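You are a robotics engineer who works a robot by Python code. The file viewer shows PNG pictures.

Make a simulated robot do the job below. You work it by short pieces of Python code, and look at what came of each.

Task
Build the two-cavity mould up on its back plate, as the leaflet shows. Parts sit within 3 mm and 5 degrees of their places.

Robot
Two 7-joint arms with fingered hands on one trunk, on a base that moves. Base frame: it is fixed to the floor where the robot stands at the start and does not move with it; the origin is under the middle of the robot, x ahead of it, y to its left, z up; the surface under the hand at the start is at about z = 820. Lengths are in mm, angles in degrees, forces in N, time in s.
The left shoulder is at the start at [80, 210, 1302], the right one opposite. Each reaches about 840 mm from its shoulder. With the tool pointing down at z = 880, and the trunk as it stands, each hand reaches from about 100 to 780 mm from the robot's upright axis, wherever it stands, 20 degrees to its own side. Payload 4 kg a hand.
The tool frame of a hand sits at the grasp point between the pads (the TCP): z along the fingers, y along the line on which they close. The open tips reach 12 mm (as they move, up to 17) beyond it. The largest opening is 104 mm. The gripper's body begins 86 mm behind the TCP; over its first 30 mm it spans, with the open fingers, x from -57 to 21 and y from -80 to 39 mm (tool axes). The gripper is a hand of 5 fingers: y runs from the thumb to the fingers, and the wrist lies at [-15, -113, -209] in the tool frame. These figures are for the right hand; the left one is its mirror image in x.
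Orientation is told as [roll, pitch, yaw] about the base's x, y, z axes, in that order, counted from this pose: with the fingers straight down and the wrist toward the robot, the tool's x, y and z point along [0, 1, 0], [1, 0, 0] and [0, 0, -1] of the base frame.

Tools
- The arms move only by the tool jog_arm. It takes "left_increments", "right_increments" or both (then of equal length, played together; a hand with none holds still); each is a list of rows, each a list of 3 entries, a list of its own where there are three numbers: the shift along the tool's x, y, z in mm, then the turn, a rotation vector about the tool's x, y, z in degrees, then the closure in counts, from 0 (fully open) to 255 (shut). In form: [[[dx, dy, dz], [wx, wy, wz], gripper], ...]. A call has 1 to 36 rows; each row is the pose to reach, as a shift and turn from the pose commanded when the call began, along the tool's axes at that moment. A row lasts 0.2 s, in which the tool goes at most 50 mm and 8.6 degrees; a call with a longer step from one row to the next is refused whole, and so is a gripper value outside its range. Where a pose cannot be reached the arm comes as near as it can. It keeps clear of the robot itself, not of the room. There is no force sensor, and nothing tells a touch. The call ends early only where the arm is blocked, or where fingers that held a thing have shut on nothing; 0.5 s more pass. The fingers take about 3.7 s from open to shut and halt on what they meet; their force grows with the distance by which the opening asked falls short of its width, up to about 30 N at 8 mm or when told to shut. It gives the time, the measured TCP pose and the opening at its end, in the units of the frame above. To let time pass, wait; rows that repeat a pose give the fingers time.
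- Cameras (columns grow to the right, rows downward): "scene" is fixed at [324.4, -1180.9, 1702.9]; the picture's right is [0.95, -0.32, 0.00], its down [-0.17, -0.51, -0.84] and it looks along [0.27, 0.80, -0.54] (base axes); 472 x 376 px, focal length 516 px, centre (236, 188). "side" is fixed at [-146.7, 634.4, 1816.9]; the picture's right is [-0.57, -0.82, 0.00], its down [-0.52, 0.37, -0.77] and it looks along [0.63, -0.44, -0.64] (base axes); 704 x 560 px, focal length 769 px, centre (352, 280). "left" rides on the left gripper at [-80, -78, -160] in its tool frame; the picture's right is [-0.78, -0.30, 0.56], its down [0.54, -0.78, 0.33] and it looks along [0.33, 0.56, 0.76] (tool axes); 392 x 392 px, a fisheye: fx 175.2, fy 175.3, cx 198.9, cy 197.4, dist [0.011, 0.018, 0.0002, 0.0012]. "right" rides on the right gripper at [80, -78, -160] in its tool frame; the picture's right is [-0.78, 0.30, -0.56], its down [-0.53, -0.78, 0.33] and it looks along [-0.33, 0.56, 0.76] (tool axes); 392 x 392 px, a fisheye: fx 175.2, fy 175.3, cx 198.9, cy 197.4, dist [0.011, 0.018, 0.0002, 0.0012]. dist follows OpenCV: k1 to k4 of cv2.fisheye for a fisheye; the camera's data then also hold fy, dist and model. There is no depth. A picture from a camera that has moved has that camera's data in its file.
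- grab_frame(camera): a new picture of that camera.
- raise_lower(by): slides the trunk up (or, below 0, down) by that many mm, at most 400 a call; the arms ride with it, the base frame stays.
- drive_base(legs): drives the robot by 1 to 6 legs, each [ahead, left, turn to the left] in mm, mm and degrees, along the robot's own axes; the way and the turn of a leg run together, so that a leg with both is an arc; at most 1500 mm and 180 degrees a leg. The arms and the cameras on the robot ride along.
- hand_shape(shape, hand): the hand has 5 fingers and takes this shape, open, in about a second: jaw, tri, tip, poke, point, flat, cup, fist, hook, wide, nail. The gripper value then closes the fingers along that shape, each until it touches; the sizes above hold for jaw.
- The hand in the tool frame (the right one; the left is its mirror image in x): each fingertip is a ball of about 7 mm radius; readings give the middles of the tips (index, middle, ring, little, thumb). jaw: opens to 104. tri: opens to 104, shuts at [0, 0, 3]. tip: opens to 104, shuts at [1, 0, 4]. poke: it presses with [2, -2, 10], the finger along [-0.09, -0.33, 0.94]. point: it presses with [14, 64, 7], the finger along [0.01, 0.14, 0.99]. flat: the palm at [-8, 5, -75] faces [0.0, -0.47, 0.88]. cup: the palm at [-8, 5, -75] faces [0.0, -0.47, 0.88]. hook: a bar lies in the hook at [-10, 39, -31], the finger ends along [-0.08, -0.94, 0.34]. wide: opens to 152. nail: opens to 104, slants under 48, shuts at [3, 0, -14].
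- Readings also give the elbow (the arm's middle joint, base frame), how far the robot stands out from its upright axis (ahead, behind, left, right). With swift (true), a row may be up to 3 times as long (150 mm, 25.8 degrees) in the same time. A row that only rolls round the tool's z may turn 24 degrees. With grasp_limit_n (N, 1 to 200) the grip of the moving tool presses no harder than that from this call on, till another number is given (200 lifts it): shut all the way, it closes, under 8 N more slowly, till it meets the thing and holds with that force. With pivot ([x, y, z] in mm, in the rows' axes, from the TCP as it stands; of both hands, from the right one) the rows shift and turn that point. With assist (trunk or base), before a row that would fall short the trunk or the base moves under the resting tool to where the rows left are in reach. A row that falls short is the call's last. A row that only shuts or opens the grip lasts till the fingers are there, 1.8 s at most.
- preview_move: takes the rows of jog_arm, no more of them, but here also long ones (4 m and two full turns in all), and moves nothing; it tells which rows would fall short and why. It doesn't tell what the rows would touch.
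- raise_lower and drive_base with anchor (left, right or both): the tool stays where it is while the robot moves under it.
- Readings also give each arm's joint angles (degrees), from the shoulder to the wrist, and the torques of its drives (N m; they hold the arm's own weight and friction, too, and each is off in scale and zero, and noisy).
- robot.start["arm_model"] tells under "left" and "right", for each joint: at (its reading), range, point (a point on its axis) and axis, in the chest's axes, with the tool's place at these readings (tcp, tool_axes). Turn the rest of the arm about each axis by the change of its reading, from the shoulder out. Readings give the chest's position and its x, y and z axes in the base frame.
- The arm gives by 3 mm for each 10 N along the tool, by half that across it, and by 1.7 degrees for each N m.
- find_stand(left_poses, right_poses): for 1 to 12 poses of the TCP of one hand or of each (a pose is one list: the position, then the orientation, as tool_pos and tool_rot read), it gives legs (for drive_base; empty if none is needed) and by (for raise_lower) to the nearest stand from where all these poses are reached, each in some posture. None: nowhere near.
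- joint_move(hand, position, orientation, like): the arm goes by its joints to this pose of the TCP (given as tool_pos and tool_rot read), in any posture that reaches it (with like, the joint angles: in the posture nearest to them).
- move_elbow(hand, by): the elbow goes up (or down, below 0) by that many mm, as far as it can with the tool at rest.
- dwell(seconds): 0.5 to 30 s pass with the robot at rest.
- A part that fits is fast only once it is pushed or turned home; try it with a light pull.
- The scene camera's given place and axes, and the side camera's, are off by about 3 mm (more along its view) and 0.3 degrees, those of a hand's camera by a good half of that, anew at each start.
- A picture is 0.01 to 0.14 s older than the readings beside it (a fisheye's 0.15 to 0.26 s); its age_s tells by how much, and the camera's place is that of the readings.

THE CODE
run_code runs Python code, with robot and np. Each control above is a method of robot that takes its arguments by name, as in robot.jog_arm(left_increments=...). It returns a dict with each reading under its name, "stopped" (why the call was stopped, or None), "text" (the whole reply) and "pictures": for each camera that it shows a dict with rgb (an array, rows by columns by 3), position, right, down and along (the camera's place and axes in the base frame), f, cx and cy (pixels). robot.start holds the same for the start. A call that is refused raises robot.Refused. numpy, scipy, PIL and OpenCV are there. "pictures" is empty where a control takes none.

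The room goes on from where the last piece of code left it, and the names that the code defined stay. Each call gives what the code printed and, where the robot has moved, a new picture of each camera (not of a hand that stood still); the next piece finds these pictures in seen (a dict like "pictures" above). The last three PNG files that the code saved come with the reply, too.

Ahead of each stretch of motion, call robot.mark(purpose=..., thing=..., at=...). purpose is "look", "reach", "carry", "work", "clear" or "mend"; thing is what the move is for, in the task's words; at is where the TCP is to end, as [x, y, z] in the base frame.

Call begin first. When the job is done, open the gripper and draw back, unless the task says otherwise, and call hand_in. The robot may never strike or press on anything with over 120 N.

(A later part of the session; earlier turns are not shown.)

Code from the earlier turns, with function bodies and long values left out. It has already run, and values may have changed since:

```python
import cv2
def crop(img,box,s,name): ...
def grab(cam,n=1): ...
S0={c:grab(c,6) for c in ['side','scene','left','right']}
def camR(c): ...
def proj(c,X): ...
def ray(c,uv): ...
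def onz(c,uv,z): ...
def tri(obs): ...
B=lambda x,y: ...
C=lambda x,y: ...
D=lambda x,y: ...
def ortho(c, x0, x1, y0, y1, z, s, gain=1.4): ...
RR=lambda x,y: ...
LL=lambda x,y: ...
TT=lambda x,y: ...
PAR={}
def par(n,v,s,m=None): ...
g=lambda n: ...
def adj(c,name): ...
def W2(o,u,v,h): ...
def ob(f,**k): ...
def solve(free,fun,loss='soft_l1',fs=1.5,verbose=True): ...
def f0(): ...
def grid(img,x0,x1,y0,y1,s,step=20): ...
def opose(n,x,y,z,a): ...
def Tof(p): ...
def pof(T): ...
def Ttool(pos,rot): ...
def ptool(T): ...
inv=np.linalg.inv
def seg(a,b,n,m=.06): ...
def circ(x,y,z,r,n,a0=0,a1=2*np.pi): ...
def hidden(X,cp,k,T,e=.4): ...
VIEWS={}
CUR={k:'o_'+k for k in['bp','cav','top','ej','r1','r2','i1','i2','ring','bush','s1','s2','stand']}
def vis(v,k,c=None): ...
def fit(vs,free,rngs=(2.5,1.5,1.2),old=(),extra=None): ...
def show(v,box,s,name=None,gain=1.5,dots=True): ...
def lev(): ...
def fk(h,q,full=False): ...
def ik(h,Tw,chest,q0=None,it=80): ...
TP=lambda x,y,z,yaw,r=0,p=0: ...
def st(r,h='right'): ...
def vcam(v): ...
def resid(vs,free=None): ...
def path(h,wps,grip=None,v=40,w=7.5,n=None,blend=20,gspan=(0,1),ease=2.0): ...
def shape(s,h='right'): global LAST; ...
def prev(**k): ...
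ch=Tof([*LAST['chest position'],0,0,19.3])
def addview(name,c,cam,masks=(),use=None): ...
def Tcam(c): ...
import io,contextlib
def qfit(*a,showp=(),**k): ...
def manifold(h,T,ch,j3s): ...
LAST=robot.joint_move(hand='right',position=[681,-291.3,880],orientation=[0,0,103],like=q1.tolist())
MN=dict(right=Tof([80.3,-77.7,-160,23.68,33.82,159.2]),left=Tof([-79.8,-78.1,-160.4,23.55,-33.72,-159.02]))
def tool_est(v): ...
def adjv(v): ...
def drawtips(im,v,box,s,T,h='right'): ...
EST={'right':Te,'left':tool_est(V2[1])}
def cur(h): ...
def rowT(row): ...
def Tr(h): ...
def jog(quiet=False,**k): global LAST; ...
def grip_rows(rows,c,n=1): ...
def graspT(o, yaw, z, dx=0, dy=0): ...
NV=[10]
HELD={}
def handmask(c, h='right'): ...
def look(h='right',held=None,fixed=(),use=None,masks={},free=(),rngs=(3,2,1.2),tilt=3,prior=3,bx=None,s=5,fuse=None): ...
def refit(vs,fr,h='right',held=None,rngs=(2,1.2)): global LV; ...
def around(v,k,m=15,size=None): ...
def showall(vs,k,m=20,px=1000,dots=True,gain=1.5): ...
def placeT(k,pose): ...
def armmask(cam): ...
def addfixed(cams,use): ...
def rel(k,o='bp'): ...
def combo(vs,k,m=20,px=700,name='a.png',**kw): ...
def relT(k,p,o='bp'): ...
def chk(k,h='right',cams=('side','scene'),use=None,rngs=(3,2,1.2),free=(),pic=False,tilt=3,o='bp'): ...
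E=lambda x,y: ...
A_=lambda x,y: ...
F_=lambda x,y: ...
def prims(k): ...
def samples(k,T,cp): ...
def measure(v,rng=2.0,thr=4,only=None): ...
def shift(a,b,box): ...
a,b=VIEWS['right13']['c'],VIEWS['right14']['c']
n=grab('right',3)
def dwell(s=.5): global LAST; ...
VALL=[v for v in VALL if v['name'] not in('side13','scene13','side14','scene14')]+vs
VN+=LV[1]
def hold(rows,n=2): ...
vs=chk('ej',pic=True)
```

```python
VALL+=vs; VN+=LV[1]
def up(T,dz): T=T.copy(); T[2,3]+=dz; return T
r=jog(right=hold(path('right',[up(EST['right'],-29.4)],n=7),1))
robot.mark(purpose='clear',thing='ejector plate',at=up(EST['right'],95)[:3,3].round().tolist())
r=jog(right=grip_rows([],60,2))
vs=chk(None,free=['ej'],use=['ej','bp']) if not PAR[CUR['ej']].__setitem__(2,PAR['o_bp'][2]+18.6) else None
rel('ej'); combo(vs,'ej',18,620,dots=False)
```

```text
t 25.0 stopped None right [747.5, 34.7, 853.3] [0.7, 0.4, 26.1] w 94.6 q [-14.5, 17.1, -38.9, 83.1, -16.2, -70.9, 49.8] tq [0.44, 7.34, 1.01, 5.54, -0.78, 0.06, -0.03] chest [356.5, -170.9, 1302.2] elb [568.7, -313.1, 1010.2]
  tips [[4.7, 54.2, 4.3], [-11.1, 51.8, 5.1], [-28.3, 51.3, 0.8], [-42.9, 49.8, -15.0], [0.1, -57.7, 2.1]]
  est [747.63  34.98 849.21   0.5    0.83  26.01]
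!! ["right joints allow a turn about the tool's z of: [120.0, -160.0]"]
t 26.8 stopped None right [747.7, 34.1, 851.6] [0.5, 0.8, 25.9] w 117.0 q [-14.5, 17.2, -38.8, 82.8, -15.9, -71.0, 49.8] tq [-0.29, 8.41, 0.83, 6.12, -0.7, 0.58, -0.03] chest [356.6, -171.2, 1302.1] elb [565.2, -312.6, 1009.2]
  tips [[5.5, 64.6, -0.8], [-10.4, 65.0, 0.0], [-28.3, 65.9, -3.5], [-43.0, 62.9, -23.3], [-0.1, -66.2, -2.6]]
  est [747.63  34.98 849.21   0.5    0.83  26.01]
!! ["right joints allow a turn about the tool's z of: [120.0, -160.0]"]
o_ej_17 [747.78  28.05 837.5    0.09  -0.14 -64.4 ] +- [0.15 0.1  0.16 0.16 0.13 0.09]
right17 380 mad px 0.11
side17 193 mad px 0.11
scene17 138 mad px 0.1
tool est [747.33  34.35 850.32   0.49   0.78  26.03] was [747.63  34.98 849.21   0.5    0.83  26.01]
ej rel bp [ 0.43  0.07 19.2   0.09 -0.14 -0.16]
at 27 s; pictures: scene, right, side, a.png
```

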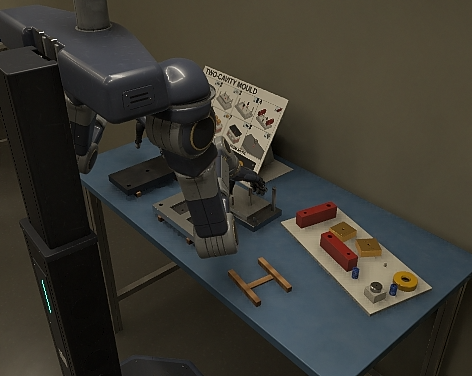

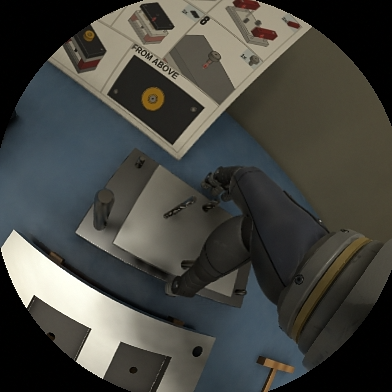

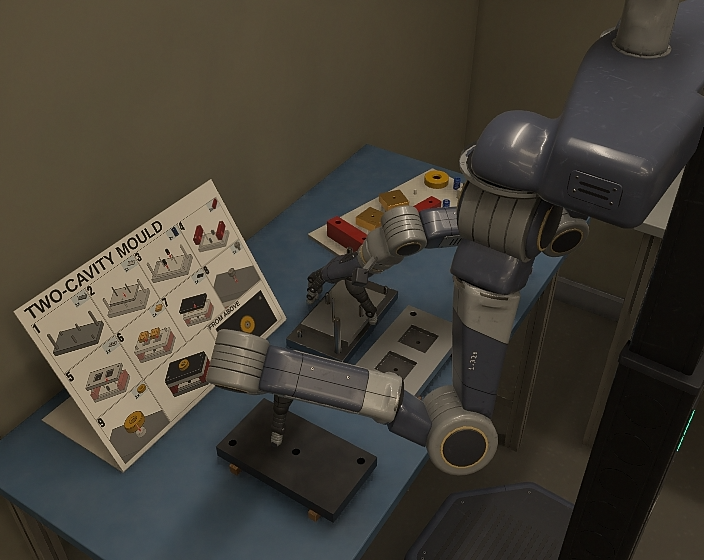

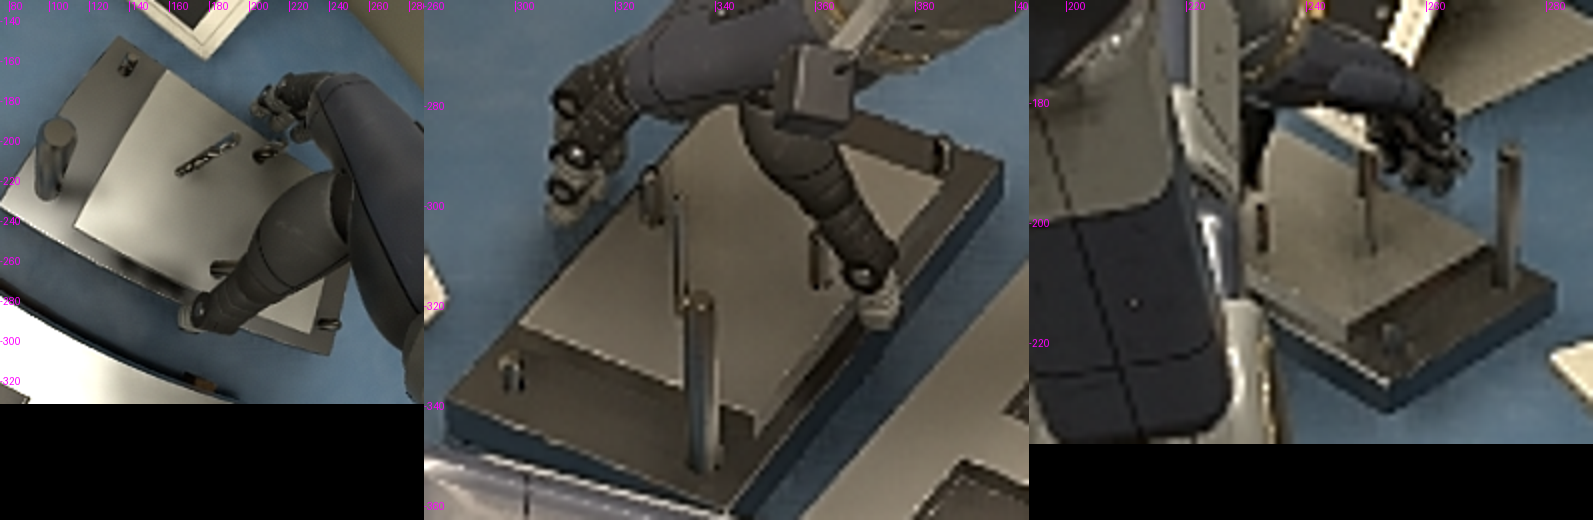

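```python
VALL+=vs; VN+=LV[1]
r=jog(right=path('right',[TP(747,34,945,26)],n=5),quiet=True)
s1=PAR['o_s1']; Tg=graspT(s1,10,s1[2]+25-7+3.5,dx=-2)
robot.mark(purpose='reach',thing='first spring',at=Tg[:3,3].round().tolist())
shape('tri')
r=jog(right=hold(path('right',[TP(890,-335,945,12),up(Tg,36)],grip=172,n=15)))
vs=look(rngs=(5,3,2,1.2)); print('s1 in tool',pof(inv(EST['right'])@Tof(s1)))
bx=(110,130,290,310); drawtips(show(vs[0],bx,5),vs[0],bx,5,EST['right']).save('a.png')
for p in[(715,13,870,-60),(715,13,935,-60),(967,-440,849,-60),(967,-440,935,-60)]: print(ik('right',TP(*p),ch,LAST['right_joint angles']))
```

```text
!! ["right joints allow a turn about the tool's z of: [150.0, -210.0]"]
t 29.3 stopped None right [746.8, 35.7, 944.3] [0.0, -0.1, 26.0] w 96.7 q [-15.1, 24.1, -39.2, 94.2, -12.0, -87.5, 46.4] tq [-0.3, 9.11, 1.22, 5.52, -0.66, 0.59, -0.03] chest [356.1, -172.6, 1302.5] elb [596.8, -296.9, 1019.4]
  tips [[7.7, 58.9, 2.3], [-9.5, 59.0, 4.0], [-24.6, -6.0, -49.9], [-37.2, -7.8, -55.7], [-0.6, -58.9, 1.7]]
t 33.8 stopped None right [911.0, -361.3, 884.2] [0.2, 0.0, 10.1] w 33.8 q [32.3, 7.3, -3.8, 96.7, 13.0, -69.1, -20.0] tq [-0.47, 7.56, -0.01, 6.06, 0.14, 0.85, -0.01] chest [356.6, -173.2, 1302.5] elb [516.6, -350.1, 1003.8]
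  tips [[8.3, 23.9, 4.0], [-9.2, 24.0, 4.2], [-25.4, -7.2, -56.9], [-36.6, -7.7, -62.0], [0.4, -25.2, 3.2]]
  est [ 910.56 -360.5   885.92   -0.      0.     10.  ]
!! ["right joints allow a turn about the tool's z of: [200.0, -180.0]"]
v_right18 [ 0.24 -0.61  0.63  0.11 -0.07 -0.  ] +- [0.3  0.32 0.24 0.07 0.07 0.04]
right18 267 mad px 0.12
tool est [ 910.1  -360.91  883.93    0.03    0.13   10.11] was [ 910.56 -360.5   885.92   -0.      0.     10.  ]
s1 in tool [ -1.71   0.65  55.5  179.99   0.14 100.11]
(array([ -66.54,   40.94,   29.  ,   51.97,  -50.45, -108.75,  118.16]), np.float64(0.02756699317099254), array([ 506.5 , -162.48, 1063.56]))
(array([ -82.35,   56.12,   67.15,   60.7 ,  -85.5 , -101.3 ,  104.32]), np.float64(0.02080112406398997), array([ 434.72, -110.16, 1127.01]))
(array([ 16.52,  22.82,   4.89,  70.99, -33.92, -74.76,  61.45]), np.float64(0.0002872744406892246), array([ 599.46, -339.  , 1018.06]))
(array([  9.48,  27.76,  14.75,  82.01, -36.61, -85.89,  50.39]), np.float64(0.002017581420910623), array([ 621.59, -319.8 , 1027.84]))
at 34 s; pictures: scene, right, side, a.png
```

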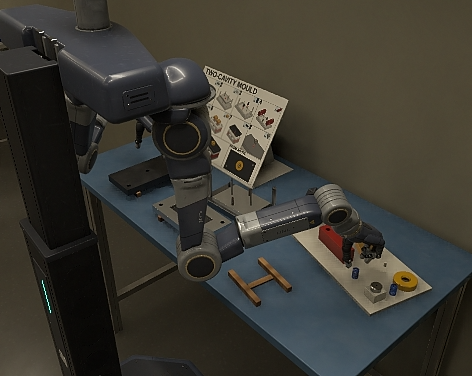

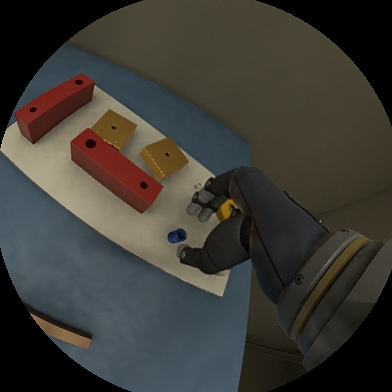

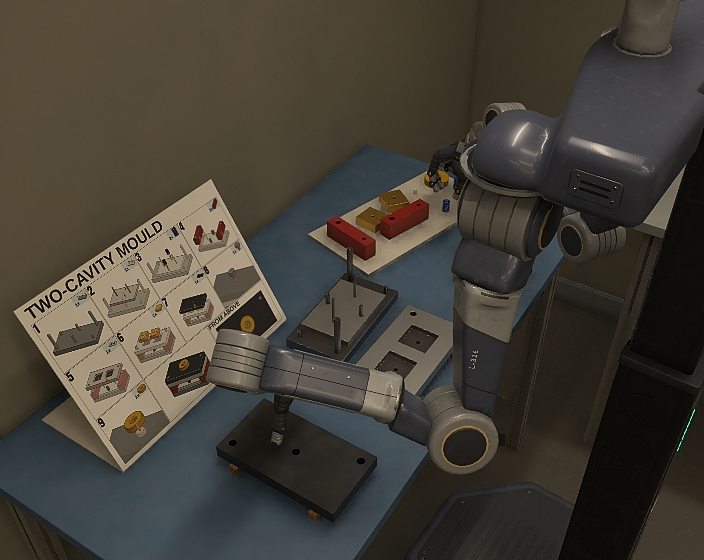

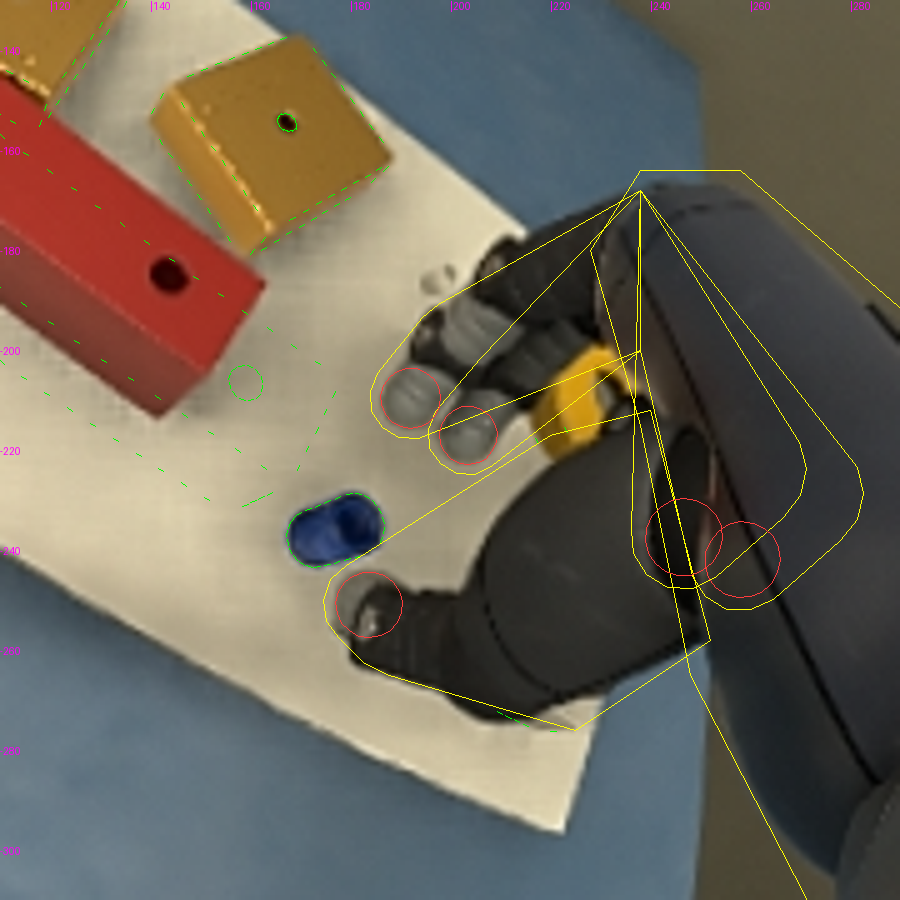

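```python
c=vcam(vs[0]); hb,hs=onz(c,[[91,143.5],[143.6,184.8]],867.4); print(hb,hs,np.linalg.norm(hb-hs))
def newpose(k,p,s=[5,5,.3,.05,.05,5]):
    NV[0]+=1; nm='o_%s_%d'%(k,NV[0]); par(nm,p,s); CUR[k]=nm; return nm
nm=newpose('r2',[*((hb+hs)/2)[:2],PAR['o_r2'][2],0,0,np.degrees(np.arctan2(*(hb-hs)[1::-1]))])
def survey(keys,h='right',cams=('side','scene'),rngs=(3,2,1.2),pic=True):
    old={k:(CUR[k],PAR[CUR[k]].copy()) for k in keys}; nms=[newpose(k,PAR[CUR[k]]) for k in keys]
    f=io.StringIO()
    with contextlib.redirect_stdout(f):
        vs=look(h,rngs=(3,1.5)); vs=vs+[addview('%s%d'%(f_,NV[0]),grab(f_,3),f_,armmask(f_)+([[(455,140),(520,105),(704,0),(704,230),(560,260),(455,290)]] if f_=='side' else [])) for f_ in cams]
        vs=refit(vs,LV[1]+nms,h,None,rngs)
    for k in keys:
        e=[resid([dict(v,meas={k:v['meas'][k]})]) for v in vs if k in v['meas']]; e=np.concatenate(e) if e else np.zeros(1)
        print(k,PAR[CUR[k]],'moved',(PAR[CUR[k]]-old[k][1])[[0,1,5]],'n',len(e),'mad',round(np.median(np.abs(e))*.35,2))
    print('tool',ptool(EST[h])); return vs
vs=survey(['r2','r1','i1','i2','s1','s2','ring','bush','stand','cav','top'])
show(vs[0],(0,60,260,310),4,'a.png'); show(vs[2],(190,170,440,325),6,'b.png')
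```

```text
[ 912.28 -208.71  867.4 ] [ 920.78 -287.94  867.4 ] 79.68176904119984
r2 [ 916.27 -248.92  827.82   -0.02   -0.01   96.25] moved [-0.25 -0.6   0.13] n 222 mad 0.1
r1 [ 926.82 -112.58  827.85   -0.01    0.01    7.79] moved [-0.1  -0.03 -0.03] n 190 mad 0.1
i1 [ 965.41 -197.97  827.55    0.01   -0.01   15.75] moved [-0.41 -0.19 -0.02] n 106 mad 0.13
i2 [ 996.56 -280.57  827.45    0.      0.01  -14.19] moved [ 0.23 -0.09 -0.13] n 129 mad 0.16
s1 [ 910.9  -362.31  828.65   -0.      0.     -0.  ] moved [-0.01  0.16 -0.  ] n 82 mad 0.1
s2 [ 966.81 -442.65  827.83    0.     -0.     -0.  ] moved [ 0.22  0.43 -0.  ] n 28 mad 0.15
ring [1015.09 -421.83  827.79   -0.     -0.     -0.  ] moved [ 0.06  0.07 -0.  ] n 62 mad 0.1
bush [ 920.79 -436.76  851.6    -0.      0.      0.  ] moved [-0.03  0.21 -0.  ] n 28 mad 0.13
stand [ 920.7  -436.89  827.69    0.     -0.      8.33] moved [-0.14 -0.19  0.36] n 49 mad 0.16
cav [586.47   3.95 833.99   0.    -0.   -67.67] moved [ 0.01 -0.03  0.02] n 69 mad 0.1
top [512.67 280.09 833.86   0.01   0.02  21.85] moved [ 0.03 -0.03  0.03] n 185 mad 0.1
tool [ 910.21 -361.03  883.65    0.1     0.16   10.16]
at 34 s; pictures: a.png, b.png
```

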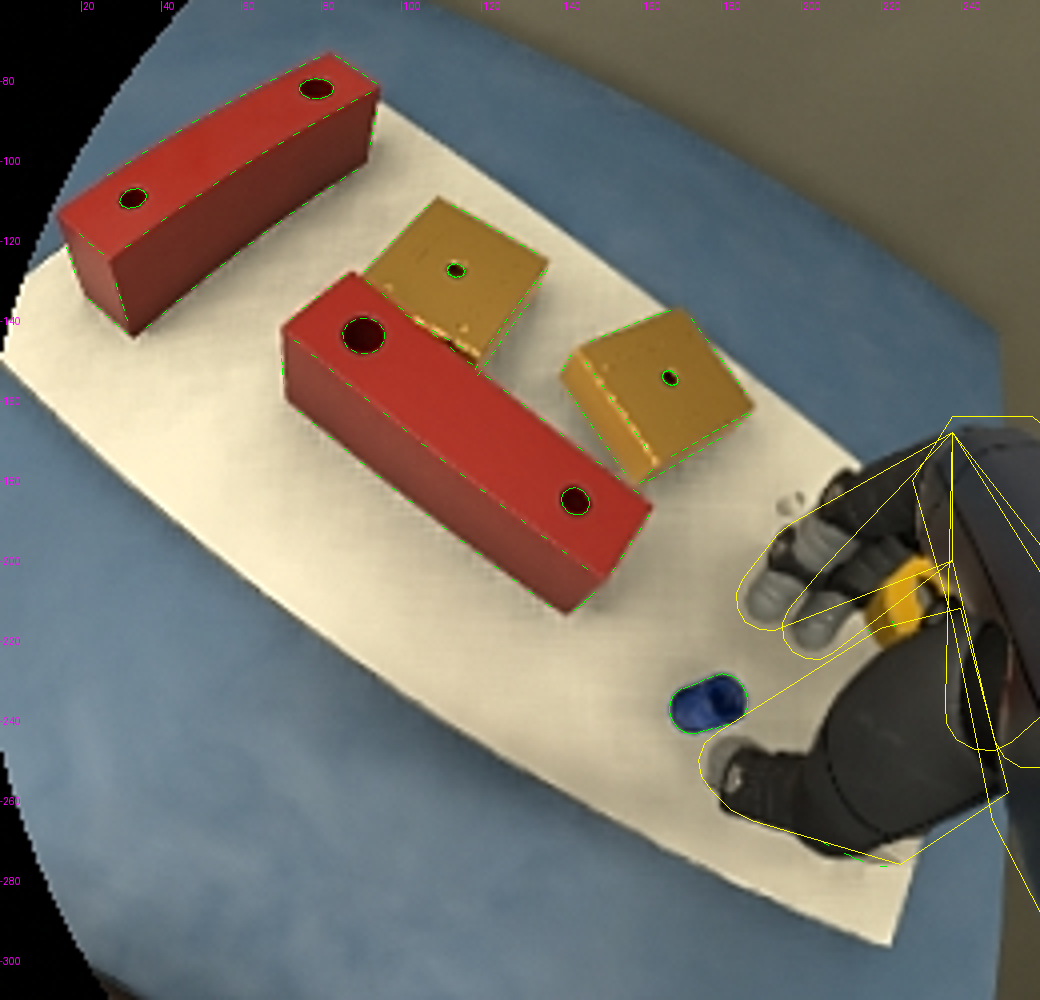

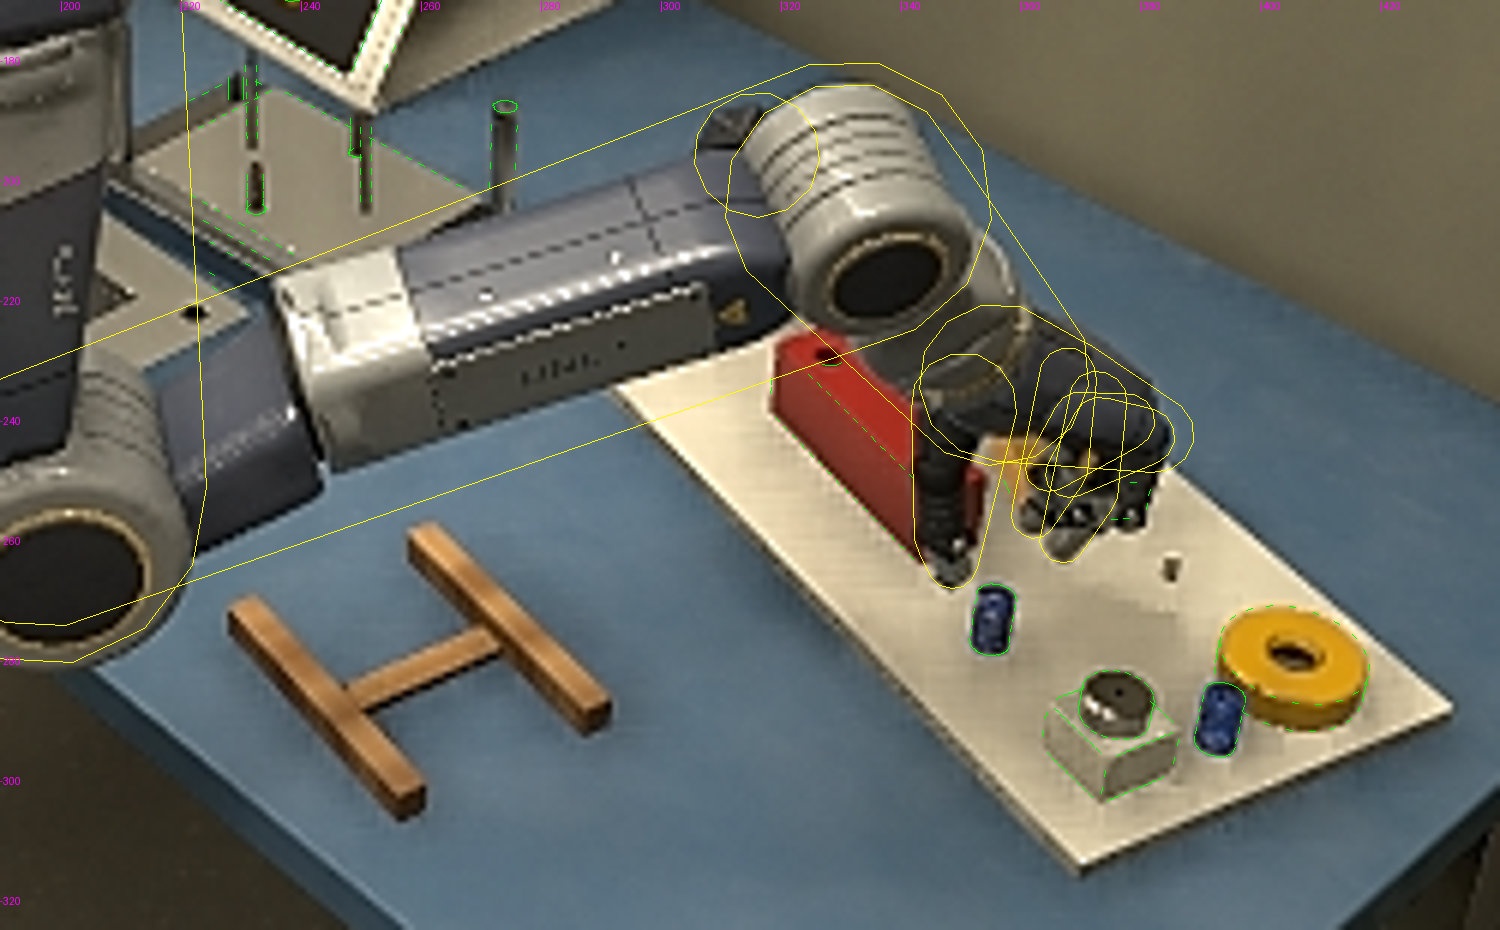

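```python
s1=PAR[CUR['s1']]; Tg=graspT(s1,10,849.3,dx=-.3,dy=.6)
r=jog(right=grip_rows(hold(path('right',[Tg],n=6,grip=190),1),255,2),grasp_limit_n=9)
HELD['s1']=inv(EST['right'])@Tof(s1)
vs=look(held='s1',tilt=3); bx=(160,180,250,270); drawtips(show(vs[0],bx,9),vs[0],bx,9,EST['right']).save('a.png')
```

```text
t 37.0 stopped None right [910.6, -359.6, 849.8] [0.0, -0.2, 9.6] w 10.4 q [32.1, 5.2, -3.6, 91.9, 13.2, -62.0, -21.3] tq [-0.28, 7.09, 0.18, 6.69, 0.24, 1.0, -0.03] chest [356.4, -173.1, 1302.5] elb [506.5, -349.6, 1001.0]
  tips [[8.8, 10.7, 4.8], [-8.5, 11.9, 3.8], [-24.5, -6.9, -61.4], [-36.3, -7.1, -67.4], [2.0, -12.3, 2.8]]
  est [ 910.26 -362.12  849.3    -0.      0.     10.  ]
!! ["right joints allow a turn about the tool's z of: [190.0, -170.0]"]
v_right32 [-0.35 -0.21  1.55  0.06 -0.16  0.11] +- [0.2  0.19 0.16 0.05 0.06 0.03]
o_s1_32 [ 911.78 -361.79  828.97    0.09   -0.06   -0.  ] +- [1.36 0.85 2.59 2.99 2.98 3.  ]
right32 285 mad px 0.1
tool est [ 910.3  -361.21  848.39   -0.14   -0.07    9.62] was [ 910.26 -362.12  849.3    -0.      0.     10.  ]
s1 in tool [  -0.77    1.34   19.42 -179.78   -0.03   99.62]
at 37 s; pictures: scene, right, side, a.png
```

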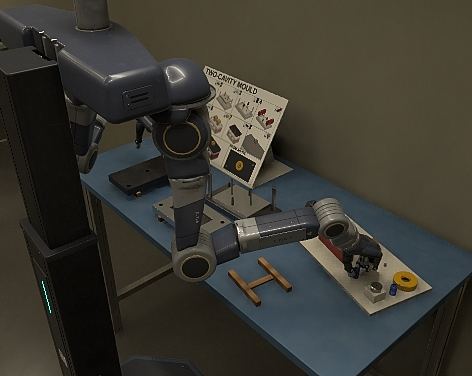

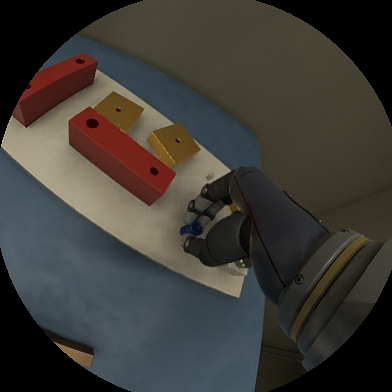

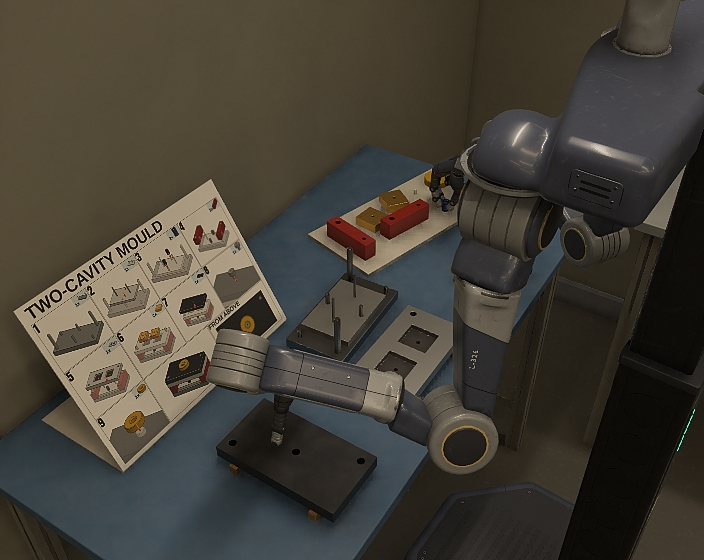

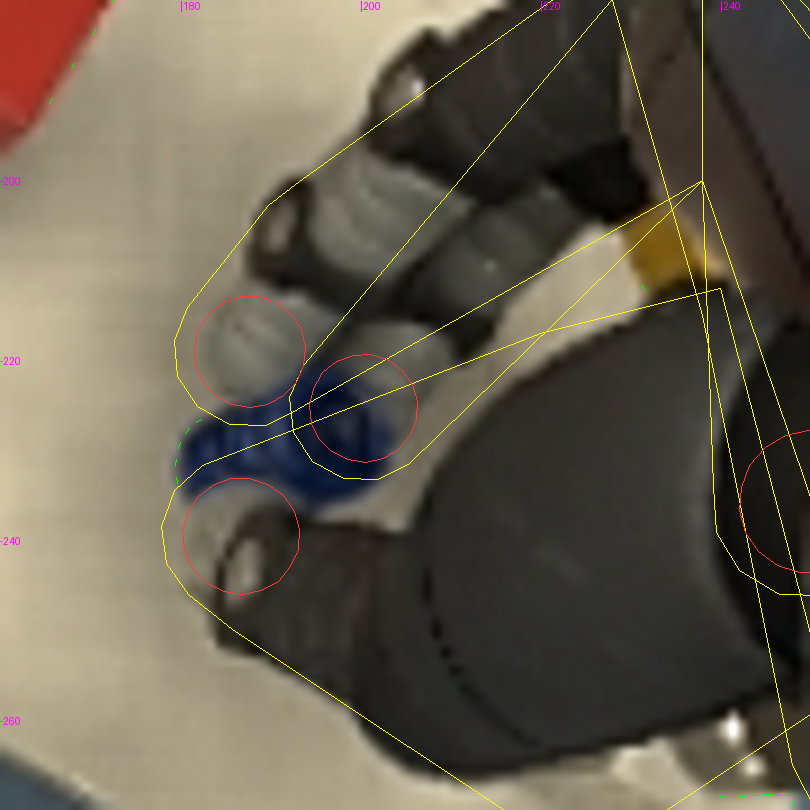

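```python
_hm0=handmask
TIGHT=[False]
def handmask(c,h='right'):
    if not TIGHT[0]: return _hm0(c,h)
    tips=np.array(LAST[h+'_fingertips']); M=MN[h]
    cc=dict(c); cc['position']=M[:3,3]; cc['right'],cc['down'],cc['along']=M[:3,:3].T; cc=adj(cc,h)
    def ball(X,r):
        dv=X-cc['position']; dv/=np.linalg.norm(dv); a=np.cross(dv,[1,0,0.1]); a/=np.linalg.norm(a); b=np.cross(dv,a); an=np.linspace(0,2*np.pi,14)[:,None]
        return proj(cc,X+r*(a*np.cos(an)+b*np.sin(an)))
    hull=lambda *p:cv2.convexHull(np.vstack(p).astype(np.float32))[:,0].tolist()
    return [_hm0(c,h)[0],hull(ball(tips[0],7.8),ball(tips[0]+[0,14,-12],9),ball(tips[0]+[0,22,-30],10),[(238,168),(232,200)]),hull(ball(tips[4],7.8),ball(tips[4]+[0,-12,-10],9),[(206,238),(215,268)]),[(204,238),(208,226),(222,213),(240,210),(252,258),(215,268)]]
TIGHT[0]=True
HELD['s1']=Tof([0,1.2,20.2,180,0,90])
robot.mark(purpose='carry',thing='first spring',at=relT('s1',[0,36,30.6,0,0,90])[:3,3].round().tolist())
T0=EST['right']; Th=relT('s1',[0,36,62,0,0,90]); print(ptool(Th))
r=jog(right=hold(path('right',[up(T0,40),TP(890,-300,950,12),up(Th,52),Th],ease=3)))
vs=chk('s1',rngs=(4,2,1.2),use=['s1','bp','ej'],pic=True)
```

```text
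[778.86  43.53 900.5   -0.    -0.    25.77]
t 41.3 stopped None right [777.1, 43.9, 903.6] [0.2, -0.3, 25.8] w 7.4 q [-15.2, 23.8, -36.1, 84.9, -12.0, -77.3, 45.7] tq [-0.29, 9.63, 1.15, 5.89, -0.63, 0.62, -0.03] chest [357.0, -172.3, 1302.3] elb [592.0, -295.3, 1021.8]
  tips [[8.9, 10.3, 4.0], [-8.5, 11.9, 3.8], [-24.4, -4.3, -65.9], [-36.7, -4.7, -70.8], [-0.3, -11.9, 2.7]]
  est [778.86  43.53 900.5   -0.    -0.    25.77]
!! ["right joints allow a turn about the tool's z of: [120.0, -160.0]"]
o_s1_33 [778.73  44.81 883.93  -1.17  -3.72  25.77] +- [0.4  0.27 0.45 1.05 1.23 2.99]
right33 439 mad px 0.14
side33 240 mad px 0.1
scene33 131 mad px 0.1
tool est [776.85  44.77 902.22   0.29  -0.11  25.87] was [778.86  43.53 900.5   -0.    -0.    25.77]
s1 in tool [ -0.87   1.68  18.28 178.54   3.62  90.08]
s1 rel bp [-1.21 35.24 65.63 -1.17 -3.72 90.  ]
at 41 s; pictures: scene, right, side, a.png
```

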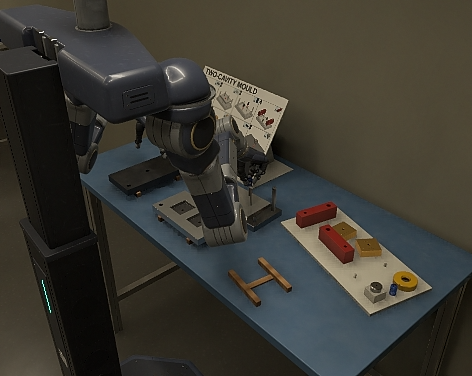

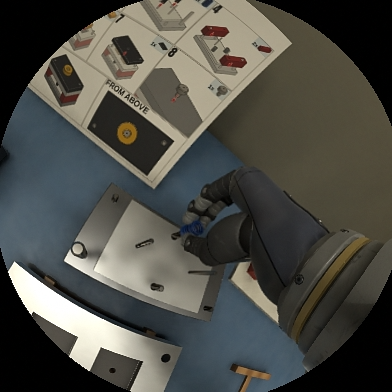

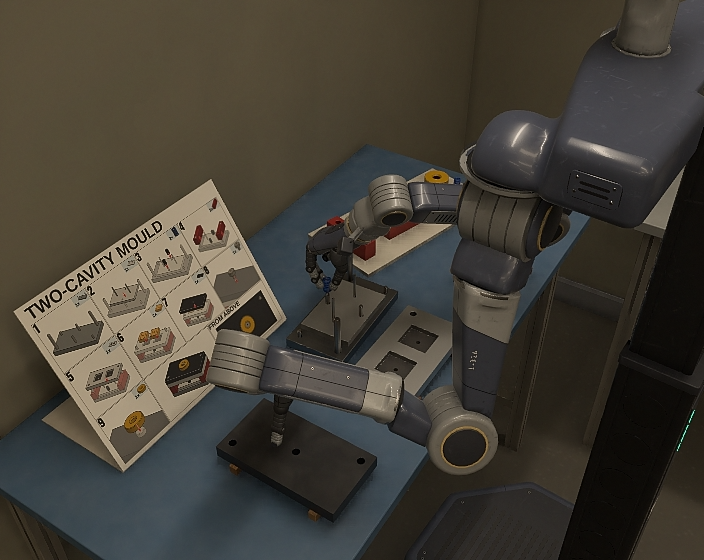

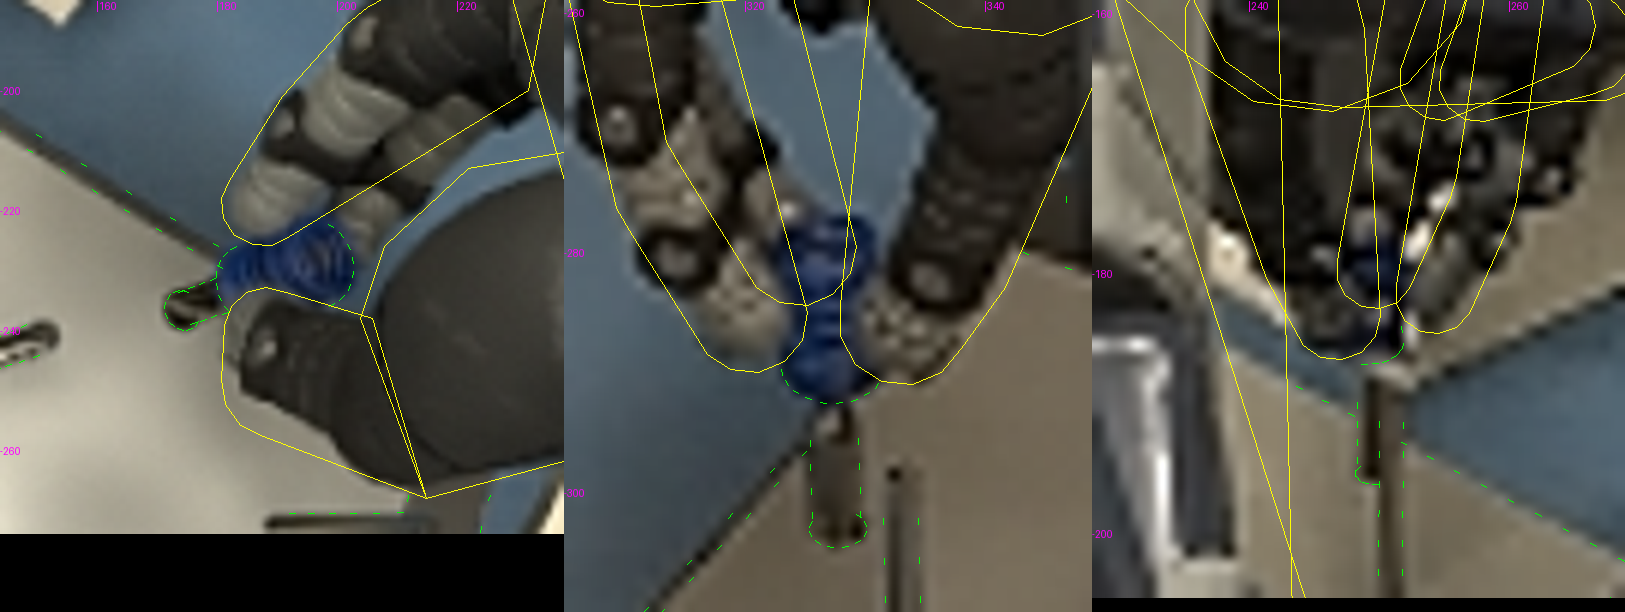

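```python
def tipballs(cam,idx=(0,4),r=7.8,h='right'):
    c=adj(S0[cam],cam); out=[]
    for i in idx:
        X=(EST[h]@np.r_[LAST[h+'_fingertips'][i],1])[:3]; dv=X-c['position']; dv/=np.linalg.norm(dv); a=np.cross(dv,[0,0,1.]); a/=np.linalg.norm(a); b=np.cross(dv,a); an=np.linspace(0,2*np.pi,14)[:,None]
        out.append(proj(c,X+r*(a*np.cos(an)+b*np.sin(an))).tolist())
    return out
vs[1]['masks']=tipballs('side'); vs[1]['use']=['s1']; vs[1]['meas']={}
vs=refit(vs[:2],*LV[1:],rngs=(2,1.2,1.2)); rel('s1'); combo(vs,'s1',6,700,gain=2.5)
```

```text
v_right33 [ 0.71 -0.78  1.55  0.1   0.01  0.04] +- [0.18 0.15 0.09 0.03 0.05 0.02]
o_s1_33 [778.58  44.77 883.75   1.76   1.89  25.77] +- [0.54 0.29 0.63 1.15 1.32 3.  ]
right33 438 mad px 0.11
side33 20 mad px 0.09
tool est [776.86  44.77 902.21   0.29  -0.11  25.87] was [776.85  44.77 902.22   0.29  -0.11  25.87]
s1 in tool [  -0.85    1.52   18.46 -178.53   -1.99   90.12]
s1 rel bp [-1.23 35.08 65.45  1.76  1.89 90.  ]
at 41 s; pictures: a.png
```

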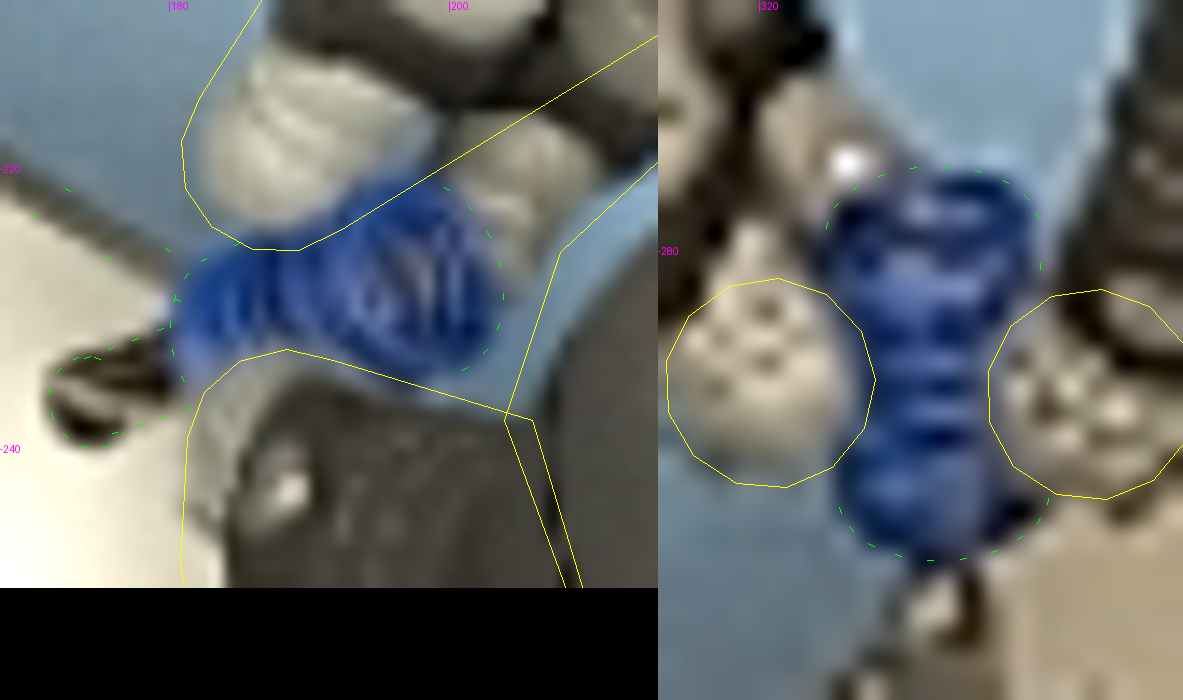

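```python
def shiftT(k,p,h='right',o='bp'):
    # pure shift that takes the held part's origin to p (frame o)
    T=EST[h].copy(); T[:3,3]+=(Tof(PAR[CUR[o]])@np.r_[p,1])[:3]-(EST[h]@HELD[k])[:3,3]; return T
def chks(k,cams=('side',),rngs=(3,2,1.2),o='bp'):
    f=io.StringIO()
    with contextlib.redirect_stdout(f): vs=look(held=k,fixed=cams,masks={c:tipballs(c) for c in cams},rngs=rngs,fuse=[k],tilt=2)
    print('\n'.join(l for l in f.getvalue().split('\n') if l and not l.startswith('v_'))); rel(k,o); combo(vs,k,9,500,gain=2.2); return vs
r=jog(right=hold(path('right',[shiftT('s1',[0,36,58]),shiftT('s1',[0,36,48])],n=7,blend=3)))
vs=chks('s1')
```

```text
t 43.1 stopped None right [780.4, 43.1, 886.0] [0.4, -0.3, 25.9] w 6.9 q [-14.9, 22.8, -36.1, 82.6, -12.6, -74.1, 46.2] tq [0.92, 10.08, 1.81, 5.56, -1.1, 0.45, -0.1] chest [356.5, -172.0, 1302.3] elb [591.0, -297.8, 1017.9]
  tips [[8.9, 10.3, 4.0], [-8.5, 11.9, 3.8], [-24.4, -4.3, -65.9], [-36.7, -4.7, -70.8], [-0.3, -11.9, 2.7]]
  est [778.22  44.06 884.76   0.29  -0.11  25.87]
!! ["right joints allow a turn about the tool's z of: [110.0, -150.0]"]
o_s1_34 [780.46  44.36 865.35   2.43   2.19  25.74] +- [0.47 0.27 0.6  0.97 1.12 2.99]
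right34 393 mad px 0.18
side34 21 mad px 0.14
tool est [778.65  44.28 884.66   0.31  -0.05  25.93] was [778.22  44.06 884.76   0.29  -0.11  25.87]
s1 in tool [  -0.83    1.65   19.31 -177.88   -2.24   90.2 ]
s1 rel bp [-0.05 36.6  47.04  2.43  2.2  89.97]
at 43 s; pictures: scene, right, side, a.png
```

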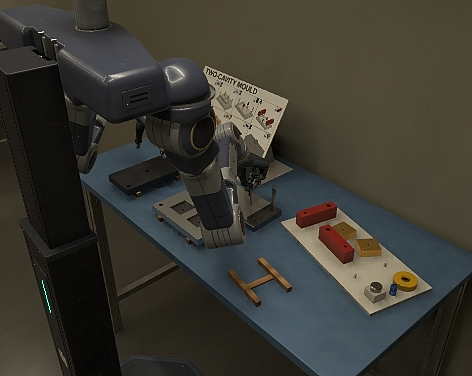

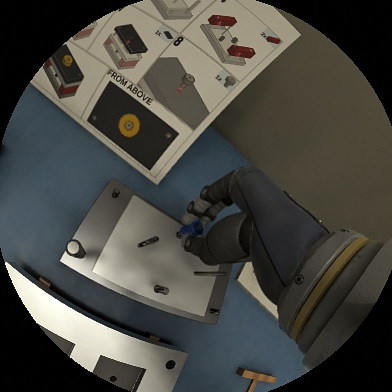

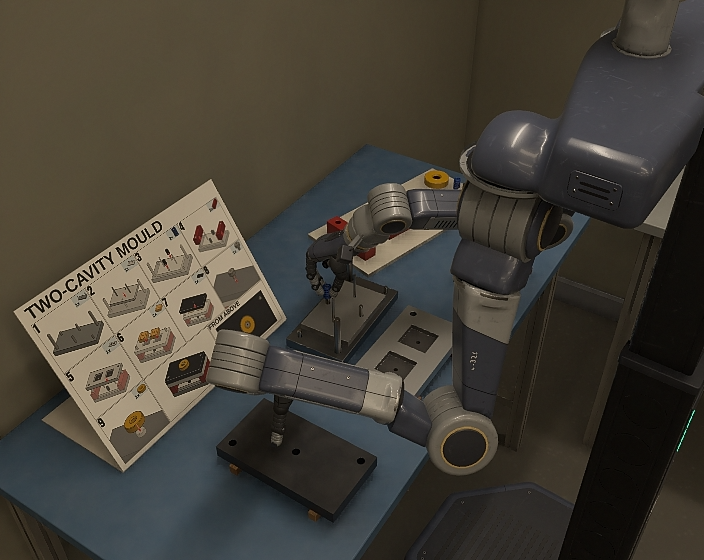

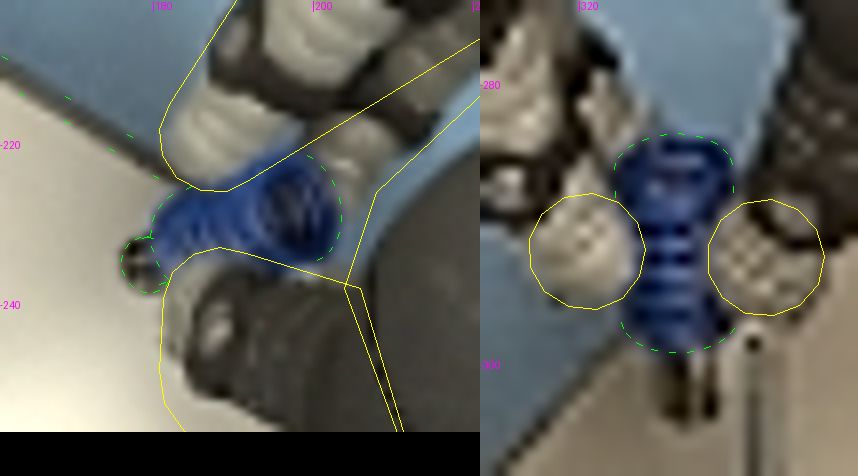

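```python
r=jog(right=hold(path('right',[up(EST['right'],-17)],n=5),1),quiet=True)
robot.mark(purpose='clear',thing='first spring',at=up(EST['right'],80)[:3,3].round().tolist())
r=jog(right=grip_rows([],185,1))
newpose('s1',pof(Tof(PAR['o_bp'])@Tof([0,36,30.6,0,0,0])))
s2=PAR[CUR['s2']]; Tg=graspT(s2,-62,849.3,dx=-.3,dy=.6)
robot.mark(purpose='reach',thing='second spring',at=Tg[:3,3].round().tolist())
r=jog(right=hold(path('right',[up(EST['right'],80),TP(945,-405,945,-55),up(Tg,36)],grip=178,ease=3)))
TIGHT[0]=False
vs=survey(['r2','r1','i1','i2','s1','s2','ring','bush','stand','bp','ej'])
rel('s1'); rel('ej')
bx=(110,130,290,310); drawtips(show(vs[0],bx,4),vs[0],bx,4,EST['right']).save('a.png'); combo(vs[1:],'ej',12,600,'b.png',gain=2)
```

```text
!! ["right joints allow a turn about the tool's z of: [110.0, -150.0]"]
t 46.3 stopped None right [778.1, 44.5, 870.9] [0.1, -0.1, 25.9] w 28.2 q [-15.0, 21.9, -36.3, 80.4, -13.5, -71.3, 47.2] tq [-0.33, 9.47, 1.16, 5.97, -0.64, 0.6, -0.02] chest [357.0, -172.3, 1302.3] elb [588.0, -301.1, 1017.2]
  tips [[7.4, 20.5, 3.1], [-8.5, 20.7, 3.5], [-25.0, -5.0, -57.7], [-37.3, -8.2, -63.0], [-0.7, -21.5, 3.3]]
  est [778.65  44.28 867.66   0.31  -0.05  25.93]
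!! ["right joints allow a turn about the tool's z of: [110.0, -150.0]"]
t 50.6 stopped None right [967.7, -443.6, 889.3] [0.3, 0.0, -61.9] w 30.7 q [24.7, 24.8, -6.6, 76.4, -29.7, -83.1, 62.0] tq [-0.47, 10.02, -0.15, 6.16, -0.84, 0.47, -0.01] chest [357.6, -173.9, 1303.0] elb [606.9, -358.1, 1022.6]
  tips [[8.2, 22.8, 4.2], [-8.2, 22.8, 4.4], [-25.3, -6.7, -54.6], [-36.2, -8.8, -62.3], [0.6, -22.6, 3.1]]
  est [ 966.79 -441.98  885.3    -0.      0.    -62.  ]
!! ["right joints allow a turn about the tool's z of: [90.0, -180.0]"]
r2 [ 916.01 -248.72  828.04   -0.04    0.01   96.09] moved [-0.27  0.2  -0.16] n 241 mad 0.11
r1 [ 926.87 -112.59  827.81   -0.      0.01    7.81] moved [ 0.05 -0.    0.02] n 96 mad 0.1
i1 [ 965.75 -198.21  827.4     0.01   -0.01   15.82] moved [ 0.35 -0.24  0.07] n 99 mad 0.11
i2 [ 996.46 -280.42  827.43    0.      0.01  -13.95] moved [-0.1   0.14  0.24] n 159 mad 0.19
s1 [781.29  42.91 849.31   0.    -0.   -64.23] moved [ 1.35 -1.15 -0.  ] n 45 mad 0.21
s2 [ 966.67 -443.29  828.07    0.     -0.      0.  ] moved [-0.14 -0.64  0.  ] n 61 mad 0.13
ring [1015.   -421.95  827.88    0.     -0.      0.  ] moved [-0.09 -0.12  0.  ] n 101 mad 0.18
bush [ 920.8  -436.5   851.51   -0.      0.      0.  ] moved [0.01 0.27 0.  ] n 43 mad 0.11
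stand [ 921.02 -436.68  827.4     0.     -0.01    7.95] moved [ 0.32  0.21 -0.38] n 77 mad 0.11
bp [747.76  28.35 818.31   0.01   0.   -64.29] moved [ 0.23 -0.05 -0.06] n 149 mad 0.08
ej [747.96  27.79 837.48   0.09  -0.15 -64.28] moved [ 0.18 -0.26  0.11] n 126 mad 0.1
tool [ 968.37 -443.99  886.91    0.34    0.03  -61.98]
s1 rel bp [ 1.43 36.53 30.99 -0.01 -0.01  0.06]
ej rel bp [ 0.59 -0.05 19.17  0.08 -0.15  0.01]
at 51 s; pictures: scene, right, side, a.png, b.png
```

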